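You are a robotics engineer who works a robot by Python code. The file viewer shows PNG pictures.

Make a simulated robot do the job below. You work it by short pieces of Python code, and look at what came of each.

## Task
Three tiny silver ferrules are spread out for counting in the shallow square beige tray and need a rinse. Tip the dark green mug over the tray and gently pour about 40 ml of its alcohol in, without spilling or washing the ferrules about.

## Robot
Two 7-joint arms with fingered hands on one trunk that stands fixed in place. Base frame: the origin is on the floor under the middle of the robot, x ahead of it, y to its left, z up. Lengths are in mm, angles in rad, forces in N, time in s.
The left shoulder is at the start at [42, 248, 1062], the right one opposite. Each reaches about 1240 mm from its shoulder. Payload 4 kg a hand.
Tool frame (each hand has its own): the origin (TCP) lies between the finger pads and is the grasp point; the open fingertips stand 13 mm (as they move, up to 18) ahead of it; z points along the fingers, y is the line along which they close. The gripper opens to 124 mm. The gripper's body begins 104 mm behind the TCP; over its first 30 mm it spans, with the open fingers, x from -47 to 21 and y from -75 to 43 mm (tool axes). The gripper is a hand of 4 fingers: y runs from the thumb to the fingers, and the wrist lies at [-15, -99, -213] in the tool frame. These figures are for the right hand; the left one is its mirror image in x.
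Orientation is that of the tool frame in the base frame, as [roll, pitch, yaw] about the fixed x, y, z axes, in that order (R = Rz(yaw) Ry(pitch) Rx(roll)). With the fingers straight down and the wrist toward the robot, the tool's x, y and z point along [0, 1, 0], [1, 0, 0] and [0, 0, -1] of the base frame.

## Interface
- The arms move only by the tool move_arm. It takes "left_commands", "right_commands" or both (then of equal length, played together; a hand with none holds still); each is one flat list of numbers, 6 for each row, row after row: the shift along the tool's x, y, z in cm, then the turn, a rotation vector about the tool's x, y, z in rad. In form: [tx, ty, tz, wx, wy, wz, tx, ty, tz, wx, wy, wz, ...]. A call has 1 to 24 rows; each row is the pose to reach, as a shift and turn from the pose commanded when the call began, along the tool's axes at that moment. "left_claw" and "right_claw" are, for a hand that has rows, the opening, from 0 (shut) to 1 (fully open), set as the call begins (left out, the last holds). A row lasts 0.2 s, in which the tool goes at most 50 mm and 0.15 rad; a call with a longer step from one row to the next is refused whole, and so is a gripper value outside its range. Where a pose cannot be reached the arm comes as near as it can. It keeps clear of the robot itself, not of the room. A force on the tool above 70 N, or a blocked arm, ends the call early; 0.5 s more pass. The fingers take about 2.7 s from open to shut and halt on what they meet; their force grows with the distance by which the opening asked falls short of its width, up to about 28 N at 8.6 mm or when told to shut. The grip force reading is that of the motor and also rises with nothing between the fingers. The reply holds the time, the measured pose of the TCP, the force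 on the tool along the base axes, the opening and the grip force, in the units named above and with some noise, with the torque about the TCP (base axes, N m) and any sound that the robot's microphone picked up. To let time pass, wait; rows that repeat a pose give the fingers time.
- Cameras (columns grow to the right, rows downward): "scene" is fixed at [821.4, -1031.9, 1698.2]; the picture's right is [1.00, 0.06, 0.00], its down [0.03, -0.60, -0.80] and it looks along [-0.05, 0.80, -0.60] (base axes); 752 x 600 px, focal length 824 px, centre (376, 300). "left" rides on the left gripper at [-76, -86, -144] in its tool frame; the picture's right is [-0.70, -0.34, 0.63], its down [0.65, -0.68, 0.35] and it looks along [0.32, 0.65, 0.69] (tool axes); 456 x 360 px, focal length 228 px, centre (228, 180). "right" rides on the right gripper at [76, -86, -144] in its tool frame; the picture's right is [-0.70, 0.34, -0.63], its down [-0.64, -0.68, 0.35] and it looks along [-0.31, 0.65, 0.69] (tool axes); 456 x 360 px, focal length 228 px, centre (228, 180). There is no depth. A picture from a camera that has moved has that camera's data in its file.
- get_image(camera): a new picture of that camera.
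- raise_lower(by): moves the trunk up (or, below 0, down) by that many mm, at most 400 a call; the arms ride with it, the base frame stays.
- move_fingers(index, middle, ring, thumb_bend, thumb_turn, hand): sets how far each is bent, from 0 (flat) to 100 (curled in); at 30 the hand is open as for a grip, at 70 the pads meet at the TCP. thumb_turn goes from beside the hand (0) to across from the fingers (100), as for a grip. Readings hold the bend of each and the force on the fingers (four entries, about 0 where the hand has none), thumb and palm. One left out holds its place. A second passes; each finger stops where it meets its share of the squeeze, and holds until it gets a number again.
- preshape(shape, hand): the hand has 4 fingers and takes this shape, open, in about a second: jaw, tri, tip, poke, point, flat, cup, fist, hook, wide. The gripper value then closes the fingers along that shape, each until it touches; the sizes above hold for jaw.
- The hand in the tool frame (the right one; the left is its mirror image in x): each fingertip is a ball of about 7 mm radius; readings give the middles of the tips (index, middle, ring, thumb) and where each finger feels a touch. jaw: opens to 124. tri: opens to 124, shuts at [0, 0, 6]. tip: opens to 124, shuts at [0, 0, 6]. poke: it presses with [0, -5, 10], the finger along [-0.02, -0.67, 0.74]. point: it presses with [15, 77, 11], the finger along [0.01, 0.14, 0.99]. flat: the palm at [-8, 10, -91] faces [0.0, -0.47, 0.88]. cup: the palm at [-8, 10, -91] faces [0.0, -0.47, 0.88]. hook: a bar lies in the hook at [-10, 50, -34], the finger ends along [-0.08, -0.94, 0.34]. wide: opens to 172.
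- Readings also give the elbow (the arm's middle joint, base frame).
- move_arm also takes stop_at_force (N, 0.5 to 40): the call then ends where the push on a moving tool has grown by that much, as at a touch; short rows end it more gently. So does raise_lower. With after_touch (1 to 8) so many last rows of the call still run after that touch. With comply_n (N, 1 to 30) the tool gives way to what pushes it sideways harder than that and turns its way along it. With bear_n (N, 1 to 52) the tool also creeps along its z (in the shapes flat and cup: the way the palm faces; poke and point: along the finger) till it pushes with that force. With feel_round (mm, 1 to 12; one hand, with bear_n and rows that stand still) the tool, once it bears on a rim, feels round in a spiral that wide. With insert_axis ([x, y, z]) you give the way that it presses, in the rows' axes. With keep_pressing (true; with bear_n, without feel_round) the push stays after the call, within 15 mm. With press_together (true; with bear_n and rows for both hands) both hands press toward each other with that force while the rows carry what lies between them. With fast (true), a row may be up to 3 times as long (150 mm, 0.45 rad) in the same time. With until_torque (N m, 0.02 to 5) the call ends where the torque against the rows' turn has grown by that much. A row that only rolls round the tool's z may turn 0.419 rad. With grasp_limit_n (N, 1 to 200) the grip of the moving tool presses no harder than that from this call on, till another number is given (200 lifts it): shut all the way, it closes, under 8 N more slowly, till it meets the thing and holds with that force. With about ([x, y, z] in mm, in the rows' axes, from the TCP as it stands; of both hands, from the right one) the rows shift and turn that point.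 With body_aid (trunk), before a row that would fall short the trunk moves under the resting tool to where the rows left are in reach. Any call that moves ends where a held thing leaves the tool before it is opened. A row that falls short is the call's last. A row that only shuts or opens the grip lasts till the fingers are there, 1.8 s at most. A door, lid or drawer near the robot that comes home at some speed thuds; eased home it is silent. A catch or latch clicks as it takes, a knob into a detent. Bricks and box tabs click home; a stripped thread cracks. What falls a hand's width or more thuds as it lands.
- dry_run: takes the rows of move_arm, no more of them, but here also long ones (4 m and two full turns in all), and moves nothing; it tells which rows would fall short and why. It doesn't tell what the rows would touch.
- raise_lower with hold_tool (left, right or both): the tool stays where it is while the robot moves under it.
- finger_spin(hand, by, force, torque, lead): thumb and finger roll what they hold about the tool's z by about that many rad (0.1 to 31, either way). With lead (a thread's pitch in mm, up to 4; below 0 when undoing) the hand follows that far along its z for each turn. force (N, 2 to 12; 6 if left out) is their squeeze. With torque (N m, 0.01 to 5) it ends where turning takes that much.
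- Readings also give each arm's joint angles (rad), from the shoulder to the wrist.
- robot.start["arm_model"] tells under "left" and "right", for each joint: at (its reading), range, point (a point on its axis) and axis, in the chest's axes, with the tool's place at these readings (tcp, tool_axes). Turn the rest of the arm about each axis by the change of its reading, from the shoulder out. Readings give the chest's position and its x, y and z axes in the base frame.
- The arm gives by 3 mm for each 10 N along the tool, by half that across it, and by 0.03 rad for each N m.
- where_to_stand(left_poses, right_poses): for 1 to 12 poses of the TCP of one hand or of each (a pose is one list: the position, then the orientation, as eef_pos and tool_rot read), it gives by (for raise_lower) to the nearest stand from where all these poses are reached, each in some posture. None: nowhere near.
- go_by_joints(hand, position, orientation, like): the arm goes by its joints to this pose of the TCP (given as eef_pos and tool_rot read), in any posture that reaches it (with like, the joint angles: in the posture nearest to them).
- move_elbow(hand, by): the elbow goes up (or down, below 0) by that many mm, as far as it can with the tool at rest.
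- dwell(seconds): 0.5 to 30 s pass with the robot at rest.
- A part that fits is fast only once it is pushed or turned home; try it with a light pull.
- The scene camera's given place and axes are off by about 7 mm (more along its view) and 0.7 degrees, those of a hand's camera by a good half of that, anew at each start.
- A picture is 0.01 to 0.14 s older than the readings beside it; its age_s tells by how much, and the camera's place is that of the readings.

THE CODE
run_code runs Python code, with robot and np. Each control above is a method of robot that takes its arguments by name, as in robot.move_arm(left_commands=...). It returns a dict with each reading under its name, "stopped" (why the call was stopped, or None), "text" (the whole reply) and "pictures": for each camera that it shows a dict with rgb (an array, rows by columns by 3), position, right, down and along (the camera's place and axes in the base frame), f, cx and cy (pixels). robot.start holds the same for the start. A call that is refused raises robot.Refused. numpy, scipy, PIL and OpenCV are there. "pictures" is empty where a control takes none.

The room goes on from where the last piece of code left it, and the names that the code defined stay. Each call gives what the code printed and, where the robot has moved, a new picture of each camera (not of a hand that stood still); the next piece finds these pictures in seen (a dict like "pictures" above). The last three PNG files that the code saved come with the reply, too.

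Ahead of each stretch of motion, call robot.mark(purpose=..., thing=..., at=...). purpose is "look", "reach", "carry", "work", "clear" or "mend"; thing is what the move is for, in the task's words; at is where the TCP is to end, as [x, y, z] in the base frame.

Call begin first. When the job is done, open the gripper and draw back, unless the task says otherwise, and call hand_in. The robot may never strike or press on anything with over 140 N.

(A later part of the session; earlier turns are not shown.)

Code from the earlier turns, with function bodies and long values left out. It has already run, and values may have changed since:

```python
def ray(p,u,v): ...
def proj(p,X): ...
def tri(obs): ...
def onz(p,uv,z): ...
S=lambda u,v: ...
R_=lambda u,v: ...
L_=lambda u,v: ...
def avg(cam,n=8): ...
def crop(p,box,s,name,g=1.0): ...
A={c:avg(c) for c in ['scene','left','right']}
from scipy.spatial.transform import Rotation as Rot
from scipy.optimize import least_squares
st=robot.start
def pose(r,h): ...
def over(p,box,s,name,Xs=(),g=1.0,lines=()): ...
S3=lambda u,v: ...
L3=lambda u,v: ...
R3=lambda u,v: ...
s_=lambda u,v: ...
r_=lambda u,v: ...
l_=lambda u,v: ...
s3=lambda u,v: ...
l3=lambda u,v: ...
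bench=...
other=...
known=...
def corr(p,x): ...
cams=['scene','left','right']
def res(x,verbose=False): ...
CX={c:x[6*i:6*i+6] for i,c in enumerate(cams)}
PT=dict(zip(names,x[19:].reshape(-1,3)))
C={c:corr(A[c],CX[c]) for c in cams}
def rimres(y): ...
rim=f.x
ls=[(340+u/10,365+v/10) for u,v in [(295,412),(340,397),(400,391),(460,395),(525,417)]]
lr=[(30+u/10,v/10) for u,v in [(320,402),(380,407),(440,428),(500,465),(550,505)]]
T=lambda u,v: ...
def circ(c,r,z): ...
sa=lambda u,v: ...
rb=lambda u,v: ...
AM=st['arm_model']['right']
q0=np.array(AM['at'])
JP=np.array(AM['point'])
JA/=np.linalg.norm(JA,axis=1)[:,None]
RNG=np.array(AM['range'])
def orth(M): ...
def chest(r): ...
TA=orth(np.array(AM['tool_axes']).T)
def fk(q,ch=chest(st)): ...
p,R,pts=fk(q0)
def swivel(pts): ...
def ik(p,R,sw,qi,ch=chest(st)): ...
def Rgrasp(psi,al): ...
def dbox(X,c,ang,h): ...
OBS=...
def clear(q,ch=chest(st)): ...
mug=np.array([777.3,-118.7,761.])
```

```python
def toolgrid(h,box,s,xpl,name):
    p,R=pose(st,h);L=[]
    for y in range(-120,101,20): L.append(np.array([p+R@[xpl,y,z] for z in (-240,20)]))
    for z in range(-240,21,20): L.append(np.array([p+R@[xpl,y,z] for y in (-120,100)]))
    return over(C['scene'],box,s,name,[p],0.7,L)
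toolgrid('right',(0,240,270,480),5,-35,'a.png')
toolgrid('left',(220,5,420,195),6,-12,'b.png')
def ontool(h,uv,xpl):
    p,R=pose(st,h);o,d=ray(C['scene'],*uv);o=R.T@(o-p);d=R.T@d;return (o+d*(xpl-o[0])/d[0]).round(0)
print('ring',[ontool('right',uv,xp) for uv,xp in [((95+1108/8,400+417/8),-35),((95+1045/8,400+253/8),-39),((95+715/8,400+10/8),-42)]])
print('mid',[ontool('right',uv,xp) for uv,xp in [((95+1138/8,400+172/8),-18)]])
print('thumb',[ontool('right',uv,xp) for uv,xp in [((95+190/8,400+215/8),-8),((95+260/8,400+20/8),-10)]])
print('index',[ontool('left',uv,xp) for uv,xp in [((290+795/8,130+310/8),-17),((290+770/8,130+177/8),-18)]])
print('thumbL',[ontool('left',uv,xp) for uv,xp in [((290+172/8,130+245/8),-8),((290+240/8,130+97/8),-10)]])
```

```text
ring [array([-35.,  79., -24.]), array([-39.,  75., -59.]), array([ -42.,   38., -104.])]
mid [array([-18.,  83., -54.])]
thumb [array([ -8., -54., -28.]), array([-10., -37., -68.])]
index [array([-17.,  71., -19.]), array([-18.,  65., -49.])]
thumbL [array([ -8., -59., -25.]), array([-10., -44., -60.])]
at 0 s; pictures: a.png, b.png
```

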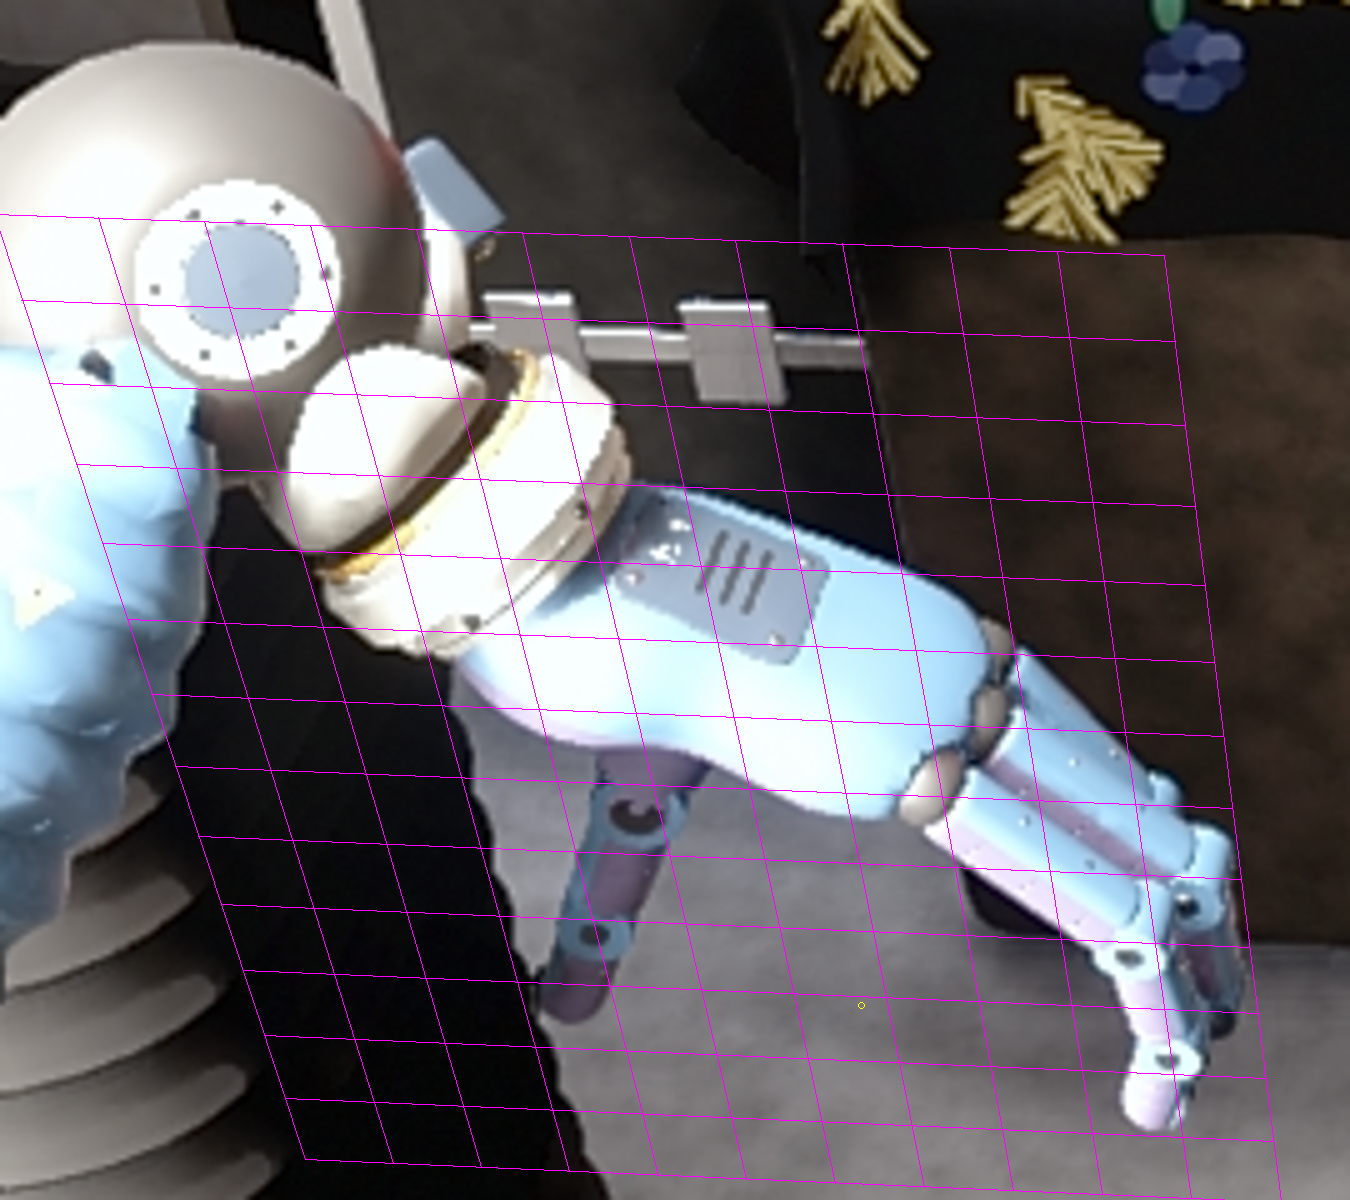

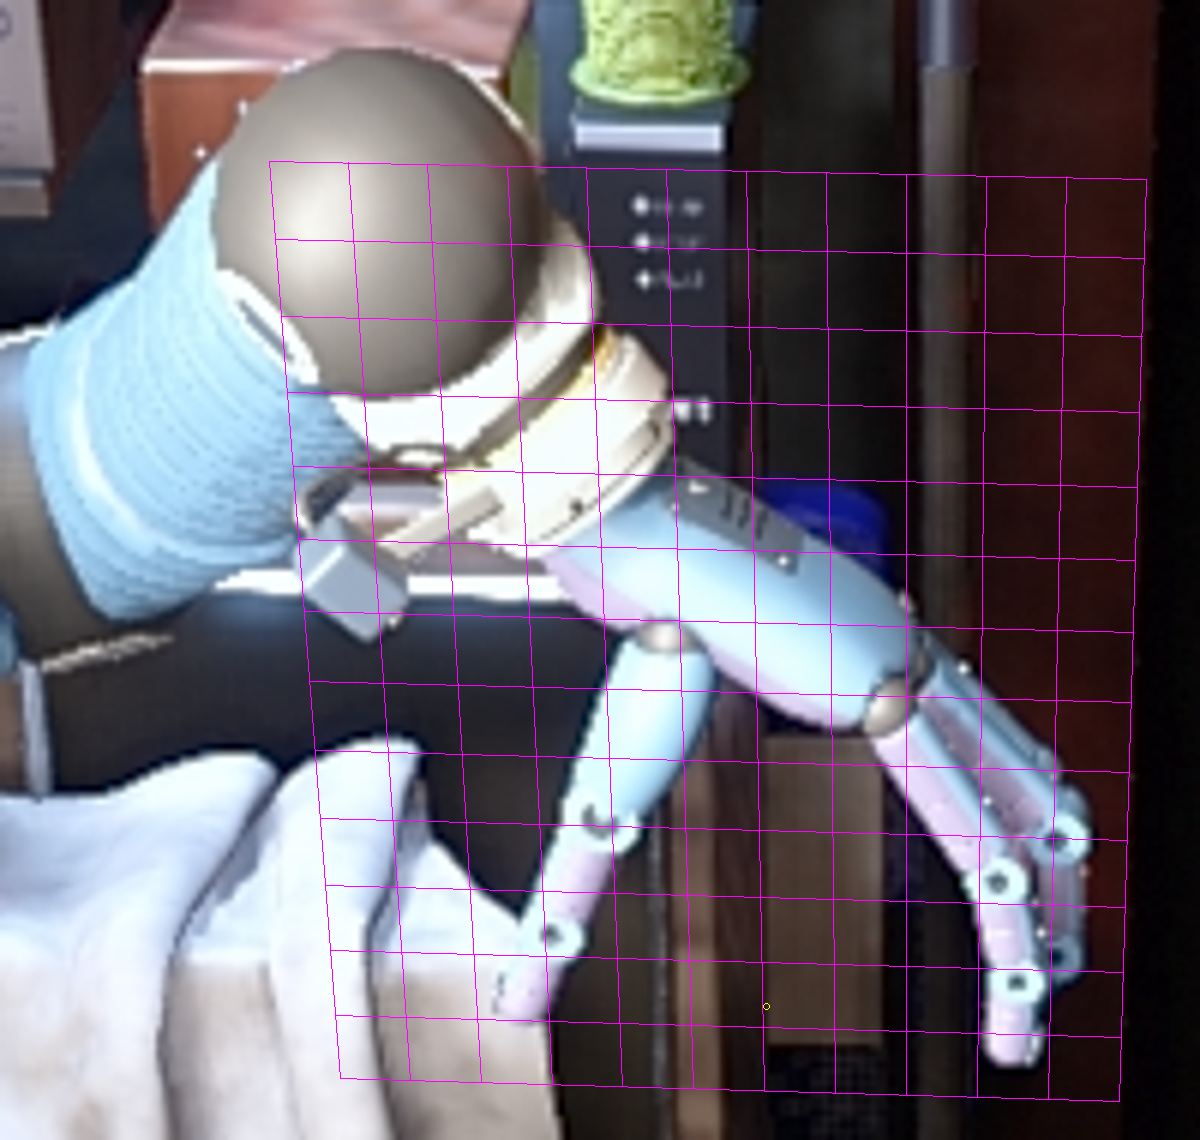

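```python
def clear(q,ch=chest(st)):
    p,R,pts=fk(q,ch);s=np.linspace(0,1,15)[:,None]
    X=np.r_[pts[3]+(pts[5]-pts[3])*s,pts[5]+(p+R@[-15,-50,-150]-pts[5])*s[::2],[p+R@[76,-86,-144]],[p+R@[-12,0,-122]],[p+R@[-12,35,-100]]]
    rad=np.r_[np.linspace(62,48,15),np.linspace(48,45,8),25,35,35]
    return {k:int((dbox(X,*o)-rad).min()) for k,o in OBS.items()}
HG=45.
for psi,al in [(72,28),(68,30)]:
  for sw in (30,45,60,75):
    q,e=ik(mug+[0,0,HG],Rgrasp(psi,al),np.radians(sw),q0);print(psi,al,sw,q.round(2),round(e,1),fk(q)[2][[3,5]].round(0).tolist(),clear(q))
CAMT=dict(position=np.array([76,-86,-144.]))
p_,R_0=pose(st,'right')
camrel={k:R_0.T@np.array(C['right'][k]) for k in ('right','down','along')};camrel['position']=R_0.T@(C['right']['position']-p_)
def camat(p,R):
    c={k:R@v for k,v in camrel.items()};c['position']=p+c['position'];c.update(f=228.5,cx=228,cy=180);return c
def pourpose(lip,Aaz,tilt,phi,al,rl=33.,hl=34.):
    d=np.array([np.cos(np.radians(Aaz)),np.sin(np.radians(Aaz)),0]);ax=np.cross([0,0,1],d)
    Rt=Rot.from_rotvec(ax*np.radians(tilt)).as_matrix()
    return lip-Rt@(d*rl+[0,0,hl]),Rt@Rgrasp(Aaz-phi,al)
trayT=np.array([[982.5,-89,805],[1066,-86,805],[1071,-170,805],[987,-173,805]]);fer=np.array([PT[k] for k in ('f1','f2','f3')])
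for Az in (70,90,110):
  for phi,al in ((35,28),(42,22)):
    lip=np.array([1020,-122,817.]);p,R=pourpose(lip,Az,80,phi,al)
    for sw in (45,65):
        q,e=ik(p,R,np.radians(sw),q0);print(Az,phi,al,sw,q.round(2),round(e,1),fk(q)[2][[3,5]].round(0).tolist(),clear(q))
    c=camat(p,R);print('   cam',c['position'].round(0),'lip',proj(c,lip).round(0).tolist(),'tray',proj(c,trayT).round(0).tolist(),proj(c,fer).round(0).tolist())
```

```text
72 28 30 [ 0.55  0.43 -0.28  1.99  0.67 -1.01  1.23] 0.0 [[258.0, -457.0, 637.0], [623.0, -274.0, 893.0]] {'lamp2': 70, 'holder': 142, 'lamp1': 194, 'tube': 199, 'bench': 46}
72 28 45 [ 0.64  0.63 -0.48  1.99  0.67 -0.87  1.45] 0.0 [[272.0, -540.0, 698.0], [623.0, -274.0, 893.0]] {'lamp2': 56, 'holder': 126, 'lamp1': 194, 'tube': 199, 'bench': 46}
72 28 60 [ 0.8   0.8  -0.75  1.99  0.62 -0.73  1.71] 0.0 [[292.0, -604.0, 777.0], [623.0, -274.0, 893.0]] {'lamp2': 43, 'holder': 107, 'lamp1': 194, 'tube': 199, 'bench': 46}
72 28 75 [ 1.07  0.93 -1.1   1.99  0.5  -0.61  2.02] 0.0 [[317.0, -645.0, 869.0], [623.0, -274.0, 893.0]] {'lamp2': 33, 'holder': 89, 'lamp1': 194, 'tube': 199, 'bench': 46}
68 30 30 [ 0.55  0.43 -0.3   2.02  0.55 -1.05  1.31] 0.0 [[260.0, -454.0, 636.0], [613.0, -260.0, 900.0]] {'lamp2': 84, 'holder': 155, 'lamp1': 195, 'tube': 200, 'bench': 49}
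68 30 45 [ 0.65  0.62 -0.5   2.02  0.55 -0.93  1.55] 0.0 [[276.0, -537.0, 698.0], [613.0, -260.0, 900.0]] {'lamp2': 69, 'holder': 138, 'lamp1': 195, 'tube': 200, 'bench': 49}
68 30 60 [ 0.82  0.8  -0.76  2.02  0.51 -0.82  1.81] 0.0 [[297.0, -602.0, 778.0], [613.0, -260.0, 900.0]] {'lamp2': 56, 'holder': 117, 'lamp1': 195, 'tube': 200, 'bench': 49}
68 30 75 [ 1.08  0.92 -1.12  2.02  0.43 -0.71  2.1 ] 0.0 [[323.0, -643.0, 872.0], [614.0, -260.0, 900.0]] {'lamp2': 45, 'holder': 99, 'lamp1': 195, 'tube': 200, 'bench': 49}
70 35 28 45 [ 1.18  0.2  -0.83  1.29 -0.41 -1.57  0.96] 0.0 [[495.0, -324.0, 818.0], [848.0, -29.0, 960.0]] {'lamp2': 88, 'holder': 160, 'lamp1': 42, 'tube': 40, 'bench': 72}
70 35 28 65 [ 1.36  0.31 -1.16  1.29 -0.13 -1.63  1.17] 0.0 [[518.0, -374.0, 894.0], [848.0, -29.0, 960.0]] {'lamp2': 38, 'holder': 96, 'lamp1': 42, 'tube': 40, 'bench': 106}
   cam [932.   3. 895.] lip [[150.0, 219.0]] tray [[103.0, 275.0], [89.0, 157.0], [161.0, 196.0], [186.0, 278.0]] [[108.0, 200.0], [145.0, 216.0], [138.0, 253.0]]
70 42 22 45 [ 1.13  0.23 -0.83  1.37 -0.49 -1.48  1.08] 0.0 [[480.0, -342.0, 796.0], [827.0, -40.0, 939.0]] {'lamp2': 90, 'holder': 164, 'lamp1': 60, 'tube': 45, 'bench': 60}
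70 42 22 65 [ 1.32  0.35 -1.16  1.37 -0.23 -1.56  1.29] 0.0 [[506.0, -394.0, 877.0], [827.0, -40.0, 939.0]] {'lamp2': 35, 'holder': 93, 'lamp1': 60, 'tube': 45, 'bench': 95}
   cam [918.  -2. 887.] lip [[149.0, 225.0]] tray [[106.0, 279.0], [81.0, 171.0], [158.0, 207.0], [193.0, 283.0]] [[105.0, 212.0], [143.0, 227.0], [140.0, 262.0]]
90 35 28 45 [ 1.13  0.3  -0.78  1.42 -0.23 -1.27  0.79] 0.0 [[472.0, -377.0, 800.0], [827.0, -94.0, 960.0]] {'lamp2': 61, 'holder': 135, 'lamp1': 49, 'tube': 44, 'bench': 73}
90 35 28 65 [ 1.32  0.43 -1.12  1.42 -0.04 -1.3   1.04] 0.0 [[494.0, -433.0, 884.0], [827.0, -94.0, 960.0]] {'lamp2': 14, 'holder': 73, 'lamp1': 49, 'tube': 44, 'bench': 106}
   cam [895. -34. 895.] lip [[150.0, 219.0]] tray [[82.0, 247.0], [108.0, 160.0], [174.0, 216.0], [182.0, 297.0]] [[117.0, 201.0], [152.0, 229.0], [133.0, 256.0]]
90 42 22 45 [ 1.08  0.34 -0.77  1.47 -0.29 -1.15  0.92] 0.0 [[455.0, -395.0, 782.0], [810.0, -111.0, 939.0]] {'lamp2': 61, 'holder': 137, 'lamp1': 60, 'tube': 46, 'bench': 63}
90 42 22 65 [ 1.27  0.47 -1.12  1.47 -0.14 -1.2   1.18] 0.0 [[479.0, -453.0, 868.0], [810.0, -111.0, 939.0]] {'lamp2': 13, 'holder': 72, 'lamp1': 60, 'tube': 46, 'bench': 96}
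   cam [883. -44. 887.] lip [[149.0, 225.0]] tray [[83.0, 253.0], [101.0, 174.0], [173.0, 226.0], [191.0, 301.0]] [[114.0, 214.0], [153.0, 239.0], [136.0, 264.0]]
110 35 28 45 [ 1.1   0.38 -0.73  1.45  0.06 -0.95  0.53] 0.0 [[456.0, -418.0, 796.0], [829.0, -161.0, 960.0]] {'lamp2': 31, 'holder': 104, 'lamp1': 48, 'tube': 43, 'bench': 74}
110 35 28 65 [ 1.29  0.52 -1.08  1.45  0.14 -0.93  0.83] 0.0 [[473.0, -476.0, 881.0], [829.0, -161.0, 960.0]] {'lamp2': -6, 'holder': 51, 'lamp1': 48, 'tube': 43, 'bench': 106}
   cam [872. -82. 895.] lip [[150.0, 219.0]] tray [[71.0, 216.0], [127.0, 169.0], [184.0, 238.0], [171.0, 313.0]] [[127.0, 206.0], [157.0, 242.0], [128.0, 255.0]]
110 42 22 45 [ 1.05  0.41 -0.71  1.47  0.03 -0.81  0.65] 0.0 [[439.0, -433.0, 781.0], [819.0, -183.0, 939.0]] {'lamp2': 25, 'holder': 101, 'lamp1': 60, 'tube': 48, 'bench': 63}
110 42 22 65 [ 1.25  0.55 -1.07  1.47  0.05 -0.8   0.99] 0.0 [[458.0, -493.0, 868.0], [819.0, -183.0, 939.0]] {'lamp2': -13, 'holder': 48, 'lamp1': 60, 'tube': 48, 'bench': 97}
   cam [865. -95. 887.] lip [[149.0, 225.0]] tray [[69.0, 224.0], [120.0, 183.0], [186.0, 246.0], [181.0, 316.0]] [[124.0, 218.0], [159.0, 252.0], [130.0, 264.0]]
at 0 s; pictures: none, as the robot has not moved
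```

```python
g=robot.get_image(camera='right');print(g['text']);print([k for k in g])
def rows_from(pc,Rc,poses):
    out=[]
    for p,R in poses:
        out+=list(Rc.T@(p-pc)/10)+list(Rot.from_matrix(Rc.T@R).as_rotvec())
    return [float(v) for v in out]
def slerp(R0,R1,s): return R0@Rot.from_rotvec(Rot.from_matrix(R0.T@R1).as_rotvec()*s).as_matrix()
def ease(s): return s*s*(3-2*s)
def bez(Ps,s):
    Ps=[np.array(p,float) for p in Ps]
    while len(Ps)>1: Ps=[a+(b-a)*s for a,b in zip(Ps[:-1],Ps[1:])]
    return Ps[0]
def steps(pc,Rc,poses):
    ps=[(pc,Rc)]+list(poses)
    return max(np.linalg.norm(b[0]-a[0]) for a,b in zip(ps,ps[1:])),max(Rot.from_matrix(a[1].T@b[1]).magnitude() for a,b in zip(ps,ps[1:]))
PSI,AL=70.,29.
RG=Rgrasp(PSI,AL);hdir=np.array([np.cos(np.radians(PSI)),np.sin(np.radians(PSI)),0])
pG=mug+[0,0,HG]
pPre=pG-55*hdir+[0,0,70]
pc,Rc=pose(st,'right')
n=20
path=[(bez([pc,pc+[90,70,0],pPre-25*hdir+[0,0,45],pPre],ease(i/n)),slerp(Rc,RG,ease(i/n))) for i in range(1,n+1)]
print(steps(pc,Rc,path))
q=q0
for p,R in path[1::2]:
    q,e=ik(p,R,np.radians(65),q);print(p.round(0),q.round(2),round(e,1),clear(q))
d=robot.dry_run(right_commands=rows_from(pc,Rc,path));print(d['text'])
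```

```text
taken
['stopped', 'text', 'taken', 'pictures']
(np.float64(29.53408762077947), 0.0833947324614809)
[ 561. -384. 1012.] [ 1.1   1.25 -0.45  2.3   1.26 -1.66  0.86] 0.0 {'lamp2': 162, 'holder': 78, 'lamp1': 297, 'tube': 331, 'bench': 330}
[ 581. -367. 1010.] [ 1.12  1.22 -0.49  2.27  1.25 -1.61  0.92] 0.0 {'lamp2': 158, 'holder': 76, 'lamp1': 276, 'tube': 309, 'bench': 322}
[ 613. -339. 1001.] [ 1.13  1.18 -0.55  2.24  1.22 -1.52  1.01] 0.0 {'lamp2': 150, 'holder': 79, 'lamp1': 244, 'tube': 276, 'bench': 305}
[ 649. -302.  985.] [ 1.12  1.12 -0.6   2.2   1.17 -1.41  1.12] 0.0 {'lamp2': 140, 'holder': 93, 'lamp1': 206, 'tube': 236, 'bench': 279}
[ 686. -263.  961.] [ 1.09  1.07 -0.64  2.16  1.09 -1.28  1.25] 0.0 {'lamp2': 111, 'holder': 96, 'lamp1': 169, 'tube': 197, 'bench': 246}
[ 718. -227.  935.] [ 1.04  1.02 -0.68  2.13  1.   -1.13  1.38] 0.0 {'lamp2': 86, 'holder': 80, 'lamp1': 141, 'tube': 168, 'bench': 209}
[ 740. -198.  910.] [ 0.99  0.98 -0.71  2.1   0.9  -1.    1.52] 0.0 {'lamp2': 66, 'holder': 79, 'lamp1': 134, 'tube': 155, 'bench': 173}
[ 753. -181.  891.] [ 0.94  0.95 -0.73  2.09  0.81 -0.89  1.64] 0.0 {'lamp2': 49, 'holder': 82, 'lamp1': 141, 'tube': 158, 'bench': 143}
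[ 758. -173.  880.] [ 0.9   0.94 -0.73  2.08  0.74 -0.81  1.73] 0.0 {'lamp2': 38, 'holder': 85, 'lamp1': 151, 'tube': 165, 'bench': 124}
[ 758. -170.  876.] [ 0.88  0.94 -0.73  2.08  0.72 -0.79  1.76] 0.0 {'lamp2': 36, 'holder': 87, 'lamp1': 155, 'tube': 169, 'bench': 117}
every row is in reach
right fingertips at the last pose, as now bent (base frame): [[825.0, -185.0, 884.0], [823.0, -193.0, 869.0], [819.0, -205.0, 856.0], [693.0, -145.0, 878.0]]
at 0 s; pictures: scene
```

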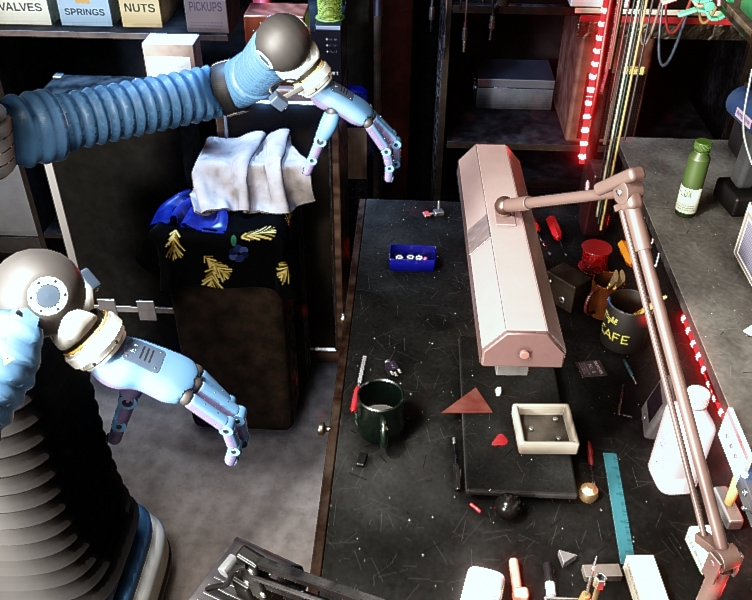

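```python
pPre=pG-42*hdir+[0,0,70]
n=17
path=[(bez([pc,pc+[90,80,0],pPre-20*hdir+[0,0,45],pPre],ease(i/n)),slerp(Rc,RG,ease(i/n))) for i in range(1,n+1)]
cmd=[pc,Rc]
LOG=[]
def go(path,**kw):
    r=robot.move_arm(right_commands=rows_from(cmd[0],cmd[1],path),**kw)
    cmd[0],cmd[1]=path[-1];LOG.append(r)
    p,R=pose(r,'right')
    print('stopped',r['stopped'],'t',r['t'],'pos',p,'err',(p-cmd[0]).round(1),np.degrees(Rot.from_matrix(R@cmd[1].T).as_rotvec()).round(2))
    for k in ['right_ft_force','right_torque','right_width','right_gripper_force','right_finger forces','right_fingertips','right_joint angles','right_elbow','chest position']: print(' ',k,r[k])
    q=np.array(r['right_joint angles']);print('  swivel',round(np.degrees(swivel(fk(q,chest(r))[2]))),clear(q,chest(r)))
    return r
robot.mark(purpose='reach',thing='dark green mug',at=pG.tolist())
r=go(path)
print(r['text'])
```

```text
stopped None t 4.5 pos [ 763.2 -157.   880.3] err [0.3 1.2 4.3] [-0.09  0.02 -0.13]
  right_ft_force [0.4, -0.3, 1.1]
  right_torque [-0.01, -0.01, -0.02]
  right_width 123.7
  right_gripper_force 0.1
  right_finger forces [0.1, 0.0, 0.0, 0.0, 0.0, 0.0]
  right_fingertips [[7.9, 68.7, 4.7], [-9.0, 69.5, 5.0], [-26.6, 70.3, -0.9], [0.1, -69.0, 1.0]]
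  right_joint angles [0.653, 0.602, -0.316, 2.089, 0.716, -1.079, 1.414]
  right_elbow [278.4, -537.5, 694.7]
  chest position [7.5, 0.2, 1065.9]
  swivel 39 {'lamp2': 51, 'holder': 112, 'lamp1': 148, 'tube': 163, 'bench': 128}
t: 4.5
left_eef_pos: [704.7, 206.8, 1041.5]
left_tool_rot: [-3.14, -0.001, 1.571]
left_ft_force: [0.6, 0.6, -0.7]
left_torque: [0.0, 0.02, 0.0]
left_width: 123.7
left_gripper_force: 0.1
left_shape: jaw
left_bend: [30.0, 30.0, 30.0, 30.0, 98.0]
left_finger forces: [0.1, 0.1, 0.0, 0.0, 0.0, 0.0]
left_fingertips: [[-7.6, 69.2, 5.3], [9.5, 69.1, 4.3], [25.4, 70.6, -0.5], [0.4, -69.3, 0.7]]
left_joint angles: [1.569, 0.803, -0.946, 2.023, 1.086, -1.778, 0.997]
left_elbow: [423.8, 600.2, 1024.7]
right_eef_pos: [763.2, -157.0, 880.3]
right_tool_rot: [3.141, -1.063, 1.22]
right_ft_force: [0.4, -0.3, 1.1]
right_torque: [-0.01, -0.01, -0.02]
right_width: 123.7
right_gripper_force: 0.1
right_shape: jaw
right_bend: [30.0, 30.0, 30.0, 30.0, 98.0]
right_finger forces: [0.1, 0.0, 0.0, 0.0, 0.0, 0.0]
right_fingertips: [[7.9, 68.7, 4.7], [-9.0, 69.5, 5.0], [-26.6, 70.3, -0.9], [0.1, -69.0, 1.0]]
right_joint angles: [0.653, 0.602, -0.316, 2.089, 0.716, -1.079, 1.414]
right_elbow: [278.4, -537.5, 694.7]
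right joints allow a turn about the tool's z of: [1.92, -0.698]
trunk travel left (down, up): [-225.0, 253.0]
chest position: [7.5, 0.2, 1065.9]
chest axes: [[0.9874, 0.0, -0.158], [0.0, 1.0, -0.0001], [0.158, 0.0001, 0.9874]]
at 5 s; pictures: scene, right
```

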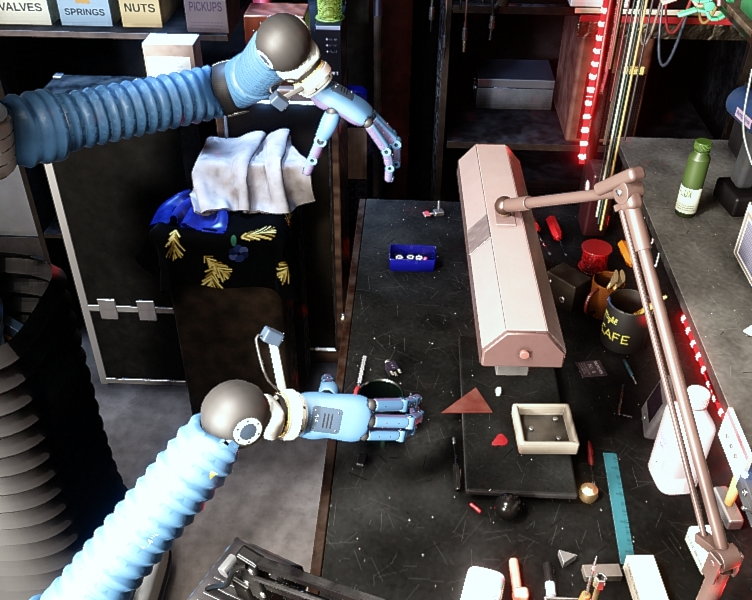

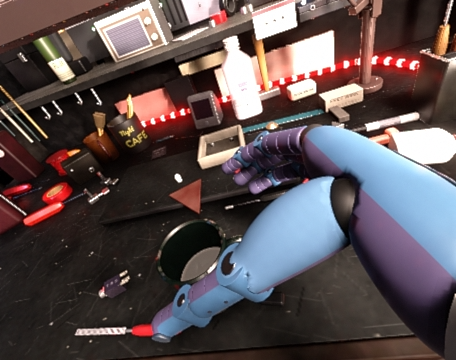

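```python
B1=avg('right',10);C1=corr(B1,CX['right']);r1=r
prof=[(839.5,35.5),(825,35.5),(810,36.5),(795,37.5),(780,36.5),(770,33),(761,28)]
over(C1,(90,190,300,350),6,'a.png',[PT['s1'],PT['s2'],PT['file'],PT['triA'],PT['triB'],PT['s17']],0.55,[circ(rim,34,839.5),circ(rim,33,790)])
over(C1,(150,100,290,220),9,'b.png',list(fer)+list(trayT)+[PT['triA'],PT['triB'],PT['triC']],0.8)
S1=corr(avg('scene',6),CX['scene'])
p,R=pose(r,'right')
over(S1,(290,340,450,480),8,'c.png',[p+R@np.array(t) for t in r['right_fingertips']],0.7)
```

```text
at 5 s; pictures: a.png, b.png, c.png
```

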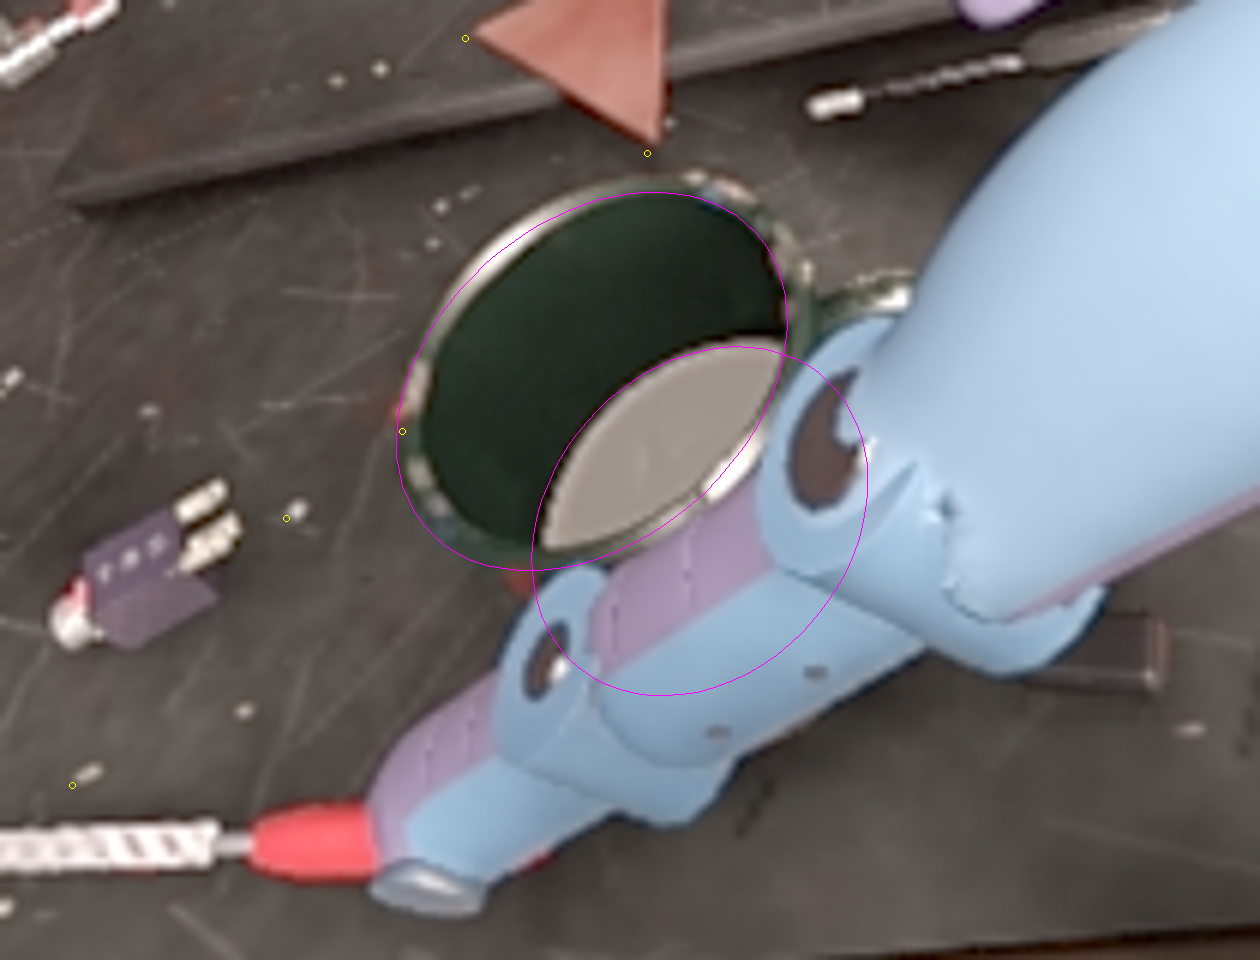

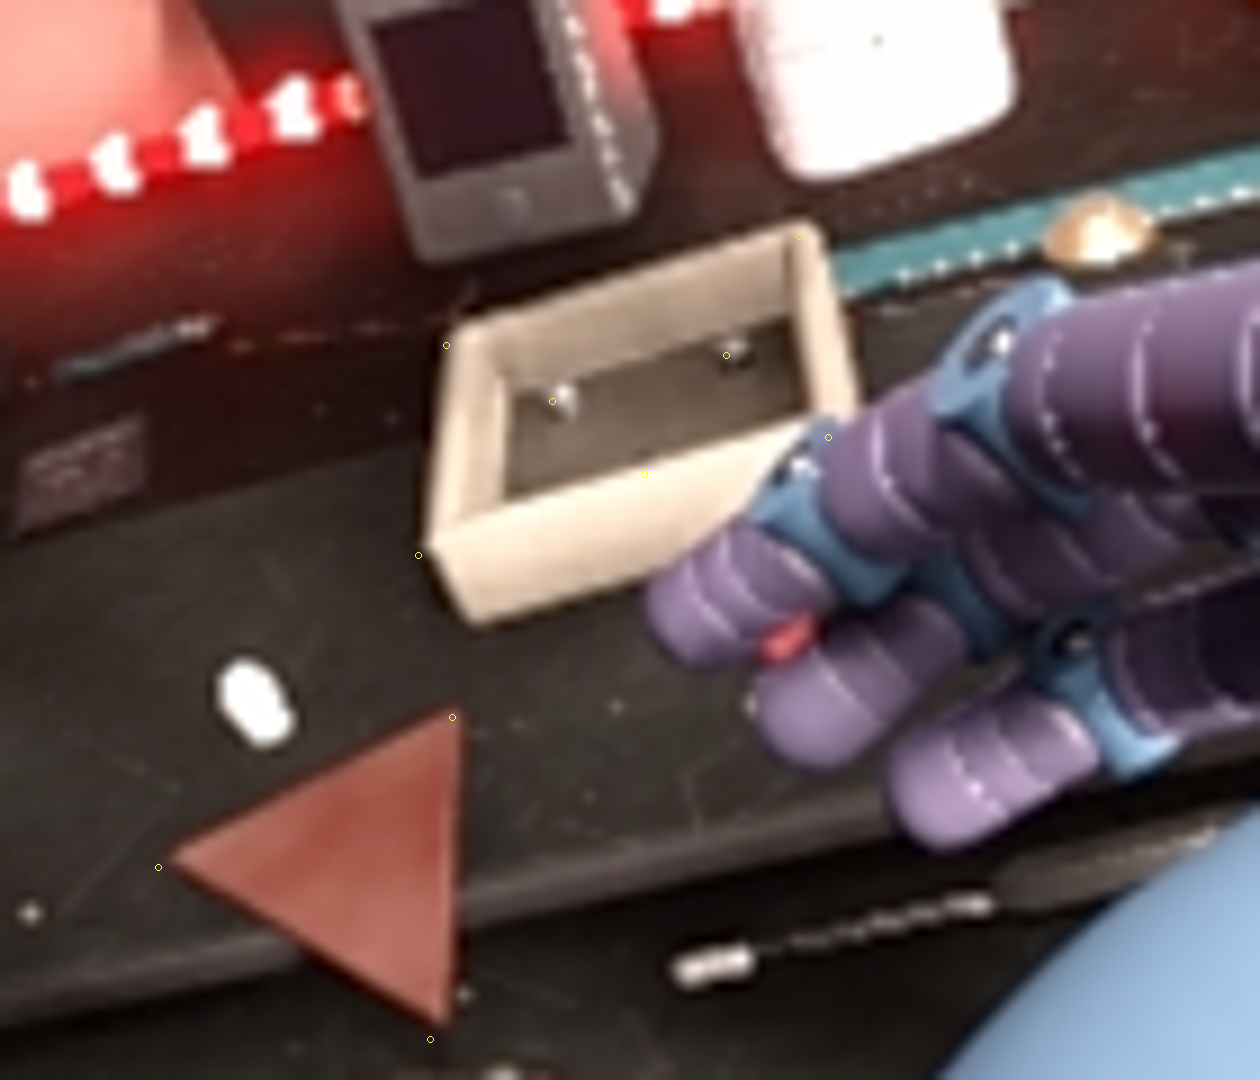

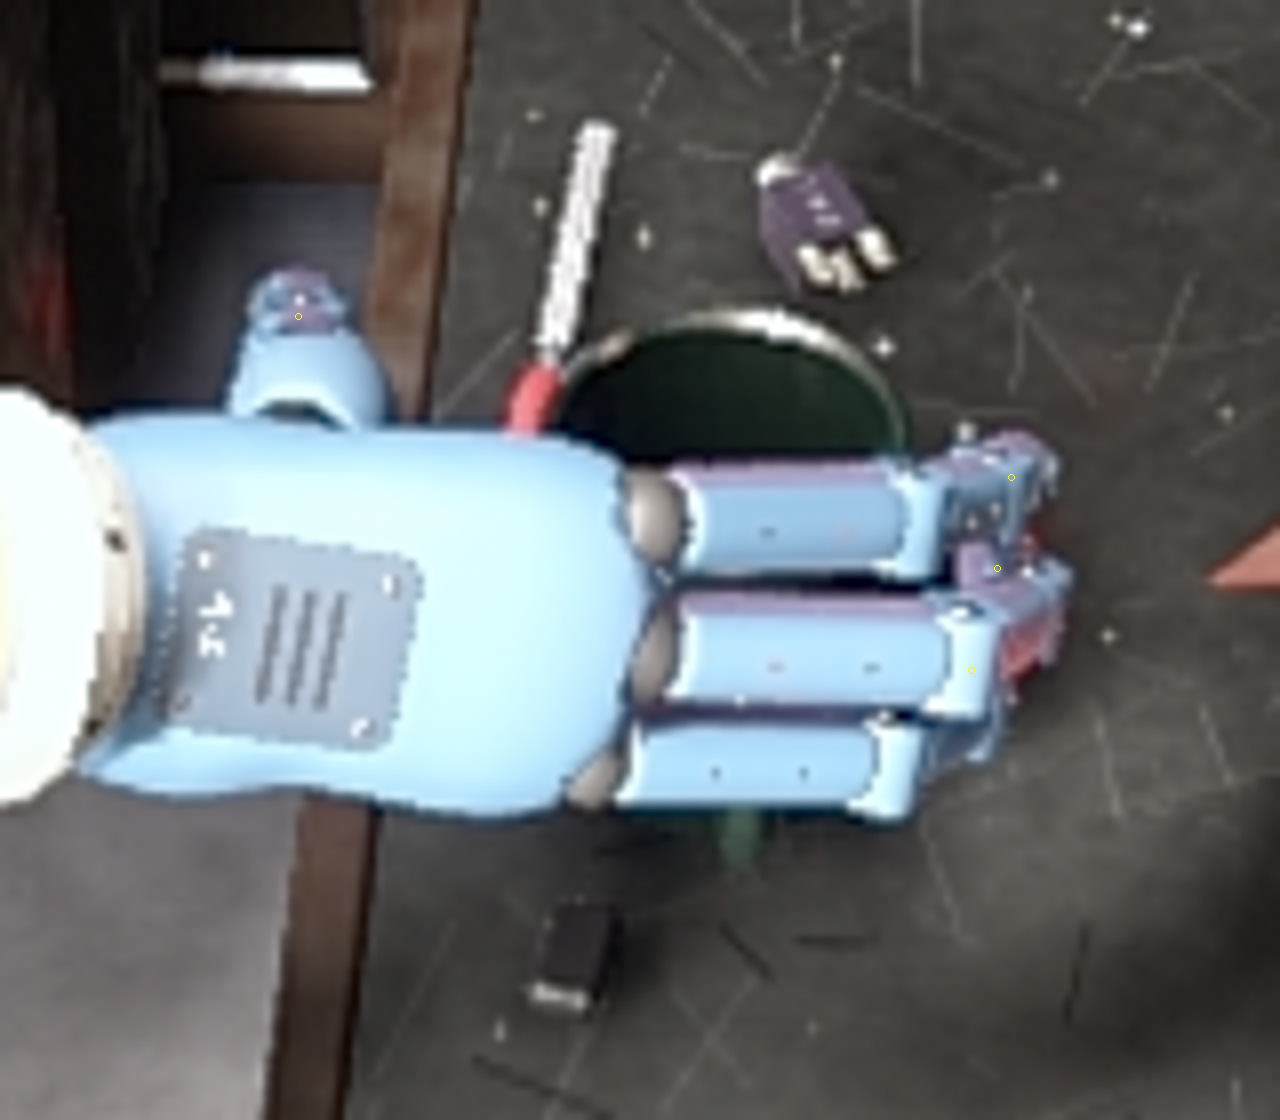

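```python
V={'scene':A['scene'],'left':A['left'],'right':A['right'],'right1':B1}
a1=lambda u,v:('right1',(90+u/6,190+v/6)); b1=lambda u,v:('right1',(150+u/9,100+v/9))
bench['s2'].append(a1(297,510));bench['s17'].append(a1(88,774));bench['s16'].append(a1(433,243));bench['s16b'].append(a1(441,207));bench['s12'].append(a1(12,378));bench['s18'].append(a1(1190,729))
other['triA'].append(a1(660,150));other['triB'].append(b1(168,857));other['triC'].append(b1(465,700));other['f1'].append(b1(562,399));other['f2'].append(b1(735,351));other['sd'].append(a1(835,103))
circs={'rimin':[a1(*p) for p in [(425,410),(435,365),(465,310),(510,262),(560,226),(610,202),(660,193),(710,203),(750,228),(775,265),(786,310),(545,548),(600,542),(650,522),(700,488),(740,450),(770,400),(430,460),(455,505),(495,537)]]
 +[('scene',(340+u/10,365+v/10)) for u,v in [(200,290),(228,228),(280,192),(350,168),(440,165),(510,183),(580,228),(614,290),(603,350),(550,410),(470,443),(400,448),(325,432),(255,393),(215,345)]]
 +[('right',(30+u/10,v/10)) for u,v in [(218,240),(250,178),(310,160),(400,177),(480,208),(570,262),(635,325),(685,400),(690,460),(650,505),(580,515),(245,330),(300,395)]],
 'liq':[a1(*p) for p in [(543,540),(555,490),(580,440),(620,395),(670,360),(720,340),(770,337)]]+[('scene',uv) for uv in ls]+[('right',uv) for uv in lr]}
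def BA(verbose=True):
    global CX,PT,CV,mugfit,ZB
    allp={**bench,**other};names=list(allp);vs=list(V);base=lambda v:v.rstrip('0123456789')
    nv=len(vs)
    def cams_(x):
        return {v:corr(corr(V[v],x[6*cams.index(base(v)):][:6]),x[18+6*i:24+6*i]) for i,v in enumerate(vs)}
    k=18+6*nv
    def res(x,vb=False):
        Cc=cams_(x);zb=x[k];m=x[k+1:k+7];X=x[k+7:].reshape(-1,3);r=[]
        for n,Xi in zip(names,X):
            for c,uv in allp[n]:
                e=proj(Cc[c],Xi)[0]-uv;r+=list(e/(0.35 if n in bench else 0.6))
                if vb and np.abs(e).max()>0.8:print(n,c,e.round(2))
            if n in bench:r.append((Xi[2]-zb)/0.3)
        for c,uv,Xk in known: r+=list((proj(Cc[c],Xk)[0]-uv)/2.5)
        for n,(z,rad) in (('rimin',m[2:4]),('liq',m[4:6])):
            e=[np.hypot(*(onz(Cc[c],uv,z)[:2]-m[:2]))-rad for c,uv in circs[n]];r+=list(np.array(e)/0.7)
            if vb:print(n,np.round(e,1))
        r+=list(x[0:3]/[4,4,7])+list(x[3:6]/0.007)
        for i in (6,12): r+=list(x[i:i+3]/[2.3,2.3,3.5])+list(x[i+3:i+6]/0.0045)
        for i in range(nv): r+=list(x[18+6*i:21+6*i]/0.7)+list(x[21+6*i:24+6*i]/0.002)
        return np.array(r)
    X0=np.array([tri([(V[c],uv) for c,uv in allp[n]])[0] for n in names])
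    x0=np.r_[np.concatenate([CX[c] for c in cams]),np.zeros(6*nv),761,777,-118,839,32,790,33,X0.ravel()]
    s=least_squares(res,x0,loss='soft_l1',x_scale='jac');x=s.x;res(x,verbose)
    sd=np.sqrt(np.diag(np.linalg.inv(s.jac.T@s.jac)))
    CX={c:x[6*i:6*i+6] for i,c in enumerate(cams)};CV=cams_(x);ZB=x[k];mugfit=x[k+1:k+7];PT=dict(zip(names,x[k+7:].reshape(-1,3)))
    print({c:v.round(4) for c,v in CX.items()});print('bench',ZB,'mug',mugfit.round(1),sd[k:k+7].round(1))
    print({n:PT[n].round(1).tolist() for n in other})
BA()
```

```text
s12 right1 [22.54  5.27]
rimin [ 0.4  0.5  0.3 -0.2 -0.   0.8  1.   0.4  0.  -0.2 -0.1  0.4  0.6  0.5
  0.5  0.8  0.6  0.1 -0.1  0.3 -0.1  0.4 -0.1 -0.1 -0.1 -0.2 -0.   0.2
 -0.3 -0.1  0.  -0.3 -1.1 -1.5 -1.2 -0.4  0.3  0.6 -0.8 -1.2 -1.  -1.1
  0.1  0.3  0.  -0.9 -0.2 -0.2]
liq [ 0.1 -0.2 -0.1 -0.4 -0.2  0.5  0.6 -0.4 -0.1 -0.2  0.1 -0.1 -0.5  1.
  1.2  0.2 -0.4]
{'scene': array([-6.5329e+00,  4.4600e-02,  4.2320e-01,  3.3000e-03,  5.8000e-03,
        1.0000e-03]), 'left': array([-6.8200e-02, -6.5030e-01,  5.6891e+00, -2.8000e-03,  1.3000e-03,
       -3.0000e-03]), 'right': array([ 1.9622e+00,  1.8020e-01, -2.1220e+00, -5.5000e-03,  7.4000e-03,
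        7.0000e-04])}
bench 760.7580497520116 mug [ 776.7 -119.6  839.2   31.4  788.5   34. ] [1.9 1.6 1.  1.7 0.2 2.3 1.2]
{'triA': [870.5, -97.6, 785.7], 'triB': [927.2, -36.4, 787.4], 'triC': [951.9, -93.5, 787.4], 'file': [741.0, 61.1, 762.1], 'f1': [1045.1, -110.6, 794.7], 'f2': [1045.1, -150.9, 794.7], 'f3': [1006.6, -133.0, 794.8], 'red': [918.7, -262.6, 763.7], 'sd': [890.6, -137.4, 766.9], 'lampTL': [915.4, 211.3, 1097.5], 'lampSL': [888.5, 209.5, 1067.2], 'lampTR': [965.2, 214.6, 1096.5]}
at 5 s; pictures: none, as the robot has not moved
```

```python
bench['s12'].pop()
mug=np.array([mugfit[0],mugfit[1],ZB]);pG=mug+[0,0,HG]
cmd[0]=pose(r1,'right')[0]
pc,Rc=cmd
n=9
path=[(bez([pc,pG-22*hdir+[0,0,22],pG],ease(i/n)),RG) for i in range(1,n+1)]
robot.mark(purpose='reach',thing='dark green mug',at=pG.tolist())
r=go(path,right_claw=0.86);r2=r
B2=avg('right',10);C2=corr(B2,CX['right'])
over(C2,(90,90,340,350),5,'a.png',[],0.55,[circ(mug,31.4,839.2),circ(mug,34,788.5)])
```

```text
stopped None t 6.6 pos [ 776.6 -119.7  804.7] err [-0.1 -0.1 -1.1] [-0.25  0.26 -0.16]
  right_ft_force [-0.8, 0.2, -0.5]
  right_torque [0.0, 0.02, -0.01]
  right_width 107.0
  right_gripper_force 0.1
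  right_finger forces [0.1, 0.0, 0.0, 0.1, 0.0, 0.0]
  right_fingertips [[7.5, 59.8, 3.7], [-8.9, 61.9, 4.4], [-25.5, 60.8, 0.1], [-0.1, -60.9, 4.7]]
  right_joint angles [0.592, 0.534, -0.38, 2.025, 0.607, -0.979, 1.393]
  right_elbow [265.4, -500.0, 662.3]
  chest position [6.1, 0.3, 1065.0]
  swivel 38 {'lamp2': 74, 'holder': 144, 'lamp1': 194, 'tube': 199, 'bench': 53}
at 7 s; pictures: scene, right, a.png
```

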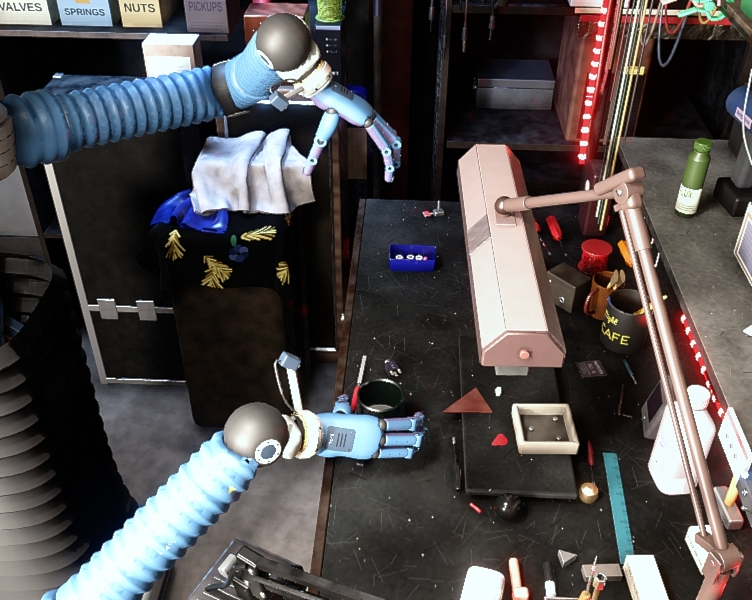

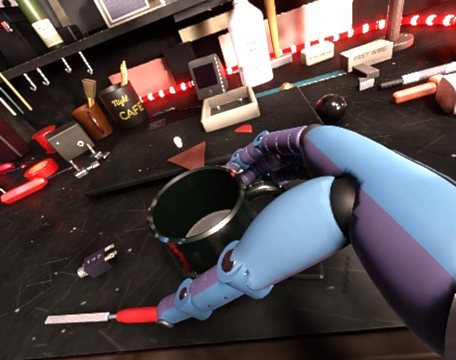

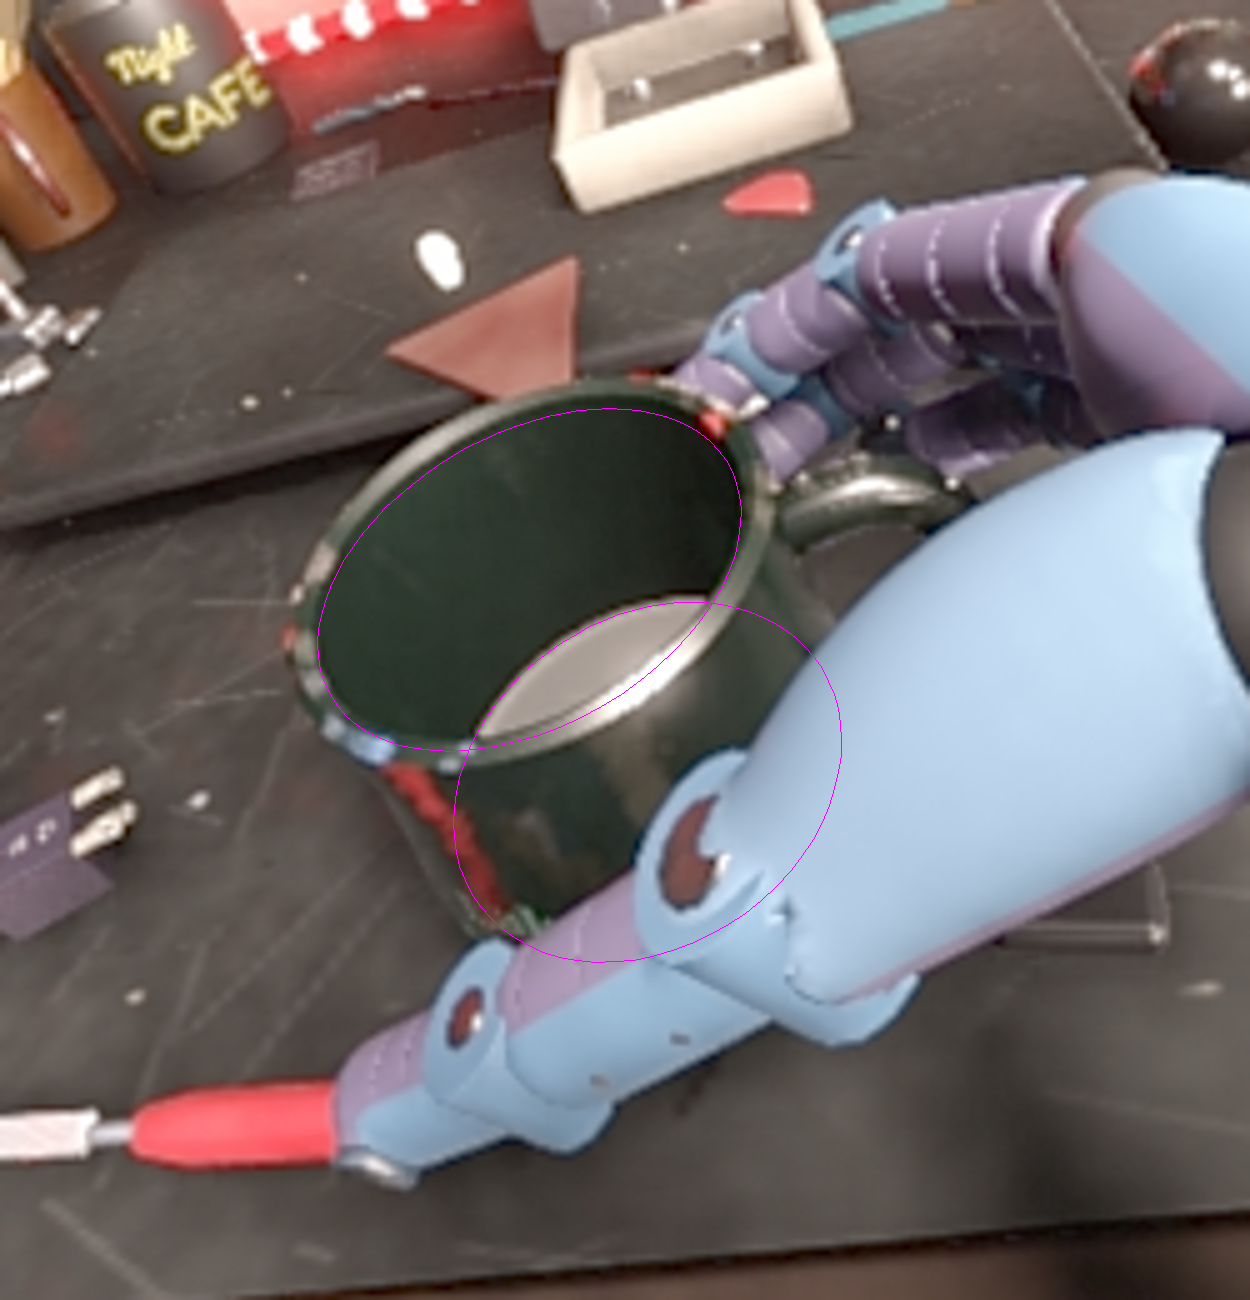

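```python
robot.mark(purpose='reach',thing='dark green mug',at=pG.tolist())
r=go([(pG,RG)],right_claw=0.0);r3=r
print(r['text'])
B3=avg('right',10);C3=corr(B3,CX['right'])
over(C3,(90,90,340,350),5,'a.png',[],0.55,[circ(mug,31.4,839.2),circ(mug,34,788.5)])
```

```text
stopped None t 8.5 pos [ 776.9 -120.4  806.6] err [ 0.2 -0.8  0.8] [-0.26 -0.1  -0.03]
  right_ft_force [-2.3, 0.4, 1.7]
  right_torque [0.0, -0.09, -0.03]
  right_width 81.7
  right_gripper_force 28.3
  right_finger forces [17.4, 8.4, 4.1, 0.0, 31.1, 0.0]
  right_fingertips [[8.0, 43.7, 5.2], [-8.2, 45.1, 4.8], [-26.8, 43.2, 0.3], [0.1, -46.7, 5.5]]
  right_joint angles [0.59, 0.534, -0.38, 2.026, 0.606, -0.977, 1.393]
  right_elbow [265.4, -500.0, 662.3]
  chest position [5.7, 0.2, 1065.1]
  swivel 38 {'lamp2': 74, 'holder': 144, 'lamp1': 194, 'tube': 200, 'bench': 53}
t: 8.5
left_eef_pos: [704.6, 207.1, 1041.5]
left_tool_rot: [-3.14, -0.001, 1.571]
left_ft_force: [0.1, -0.3, 1.2]
left_mean force: [-0.12, -0.19, -0.09]
left_torque: [0.0, -0.01, -0.02]
left_width: 123.7
left_gripper_force: 0.1
left_shape: jaw
left_bend: [30.0, 30.0, 30.0, 30.0, 98.0]
left_finger forces: [0.0, 0.1, 0.0, 0.0, 0.1, 0.1]
left_fingertips: [[-7.6, 69.2, 5.3], [9.5, 69.1, 4.3], [25.4, 70.6, -0.5], [0.4, -69.3, 0.7]]
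left_joint angles: [1.571, 0.803, -0.946, 2.023, 1.086, -1.78, 0.995]
left_elbow: [423.7, 601.5, 1023.4]
right_eef_pos: [776.9, -120.4, 806.6]
right_tool_rot: [3.135, -1.061, 1.227]
right_ft_force: [-2.3, 0.4, 1.7]
right_mean force: [-0.46, -0.14, 0.35]
right_torque: [0.0, -0.09, -0.03]
right_width: 81.7
right_gripper_force: 28.3
right_shape: jaw
right_bend: [46.0, 46.0, 47.0, 42.0, 99.0]
right_finger forces: [17.4, 8.4, 4.1, 0.0, 31.1, 0.0]
right_fingertips: [[8.0, 43.7, 5.2], [-8.2, 45.1, 4.8], [-26.8, 43.2, 0.3], [0.1, -46.7, 5.5]]
right_touch: [[7.5, 39.8, 5.7], [-9.4, 40.0, 4.5], [-24.9, 39.4, 2.4], [3.4, -28.3, -15.3]]
right_joint angles: [0.59, 0.534, -0.38, 2.026, 0.606, -0.977, 1.393]
right_elbow: [265.4, -500.0, 662.3]
right joints allow a turn about the tool's z of: [1.92, -0.873]
trunk travel left (down, up): [-225.0, 253.0]
chest position: [5.7, 0.2, 1065.1]
chest axes: [[0.9873, -0.0001, -0.1586], [0.0, 1.0, -0.0004], [0.1586, 0.0004, 0.9873]]
at 9 s; pictures: scene, right, a.png
```

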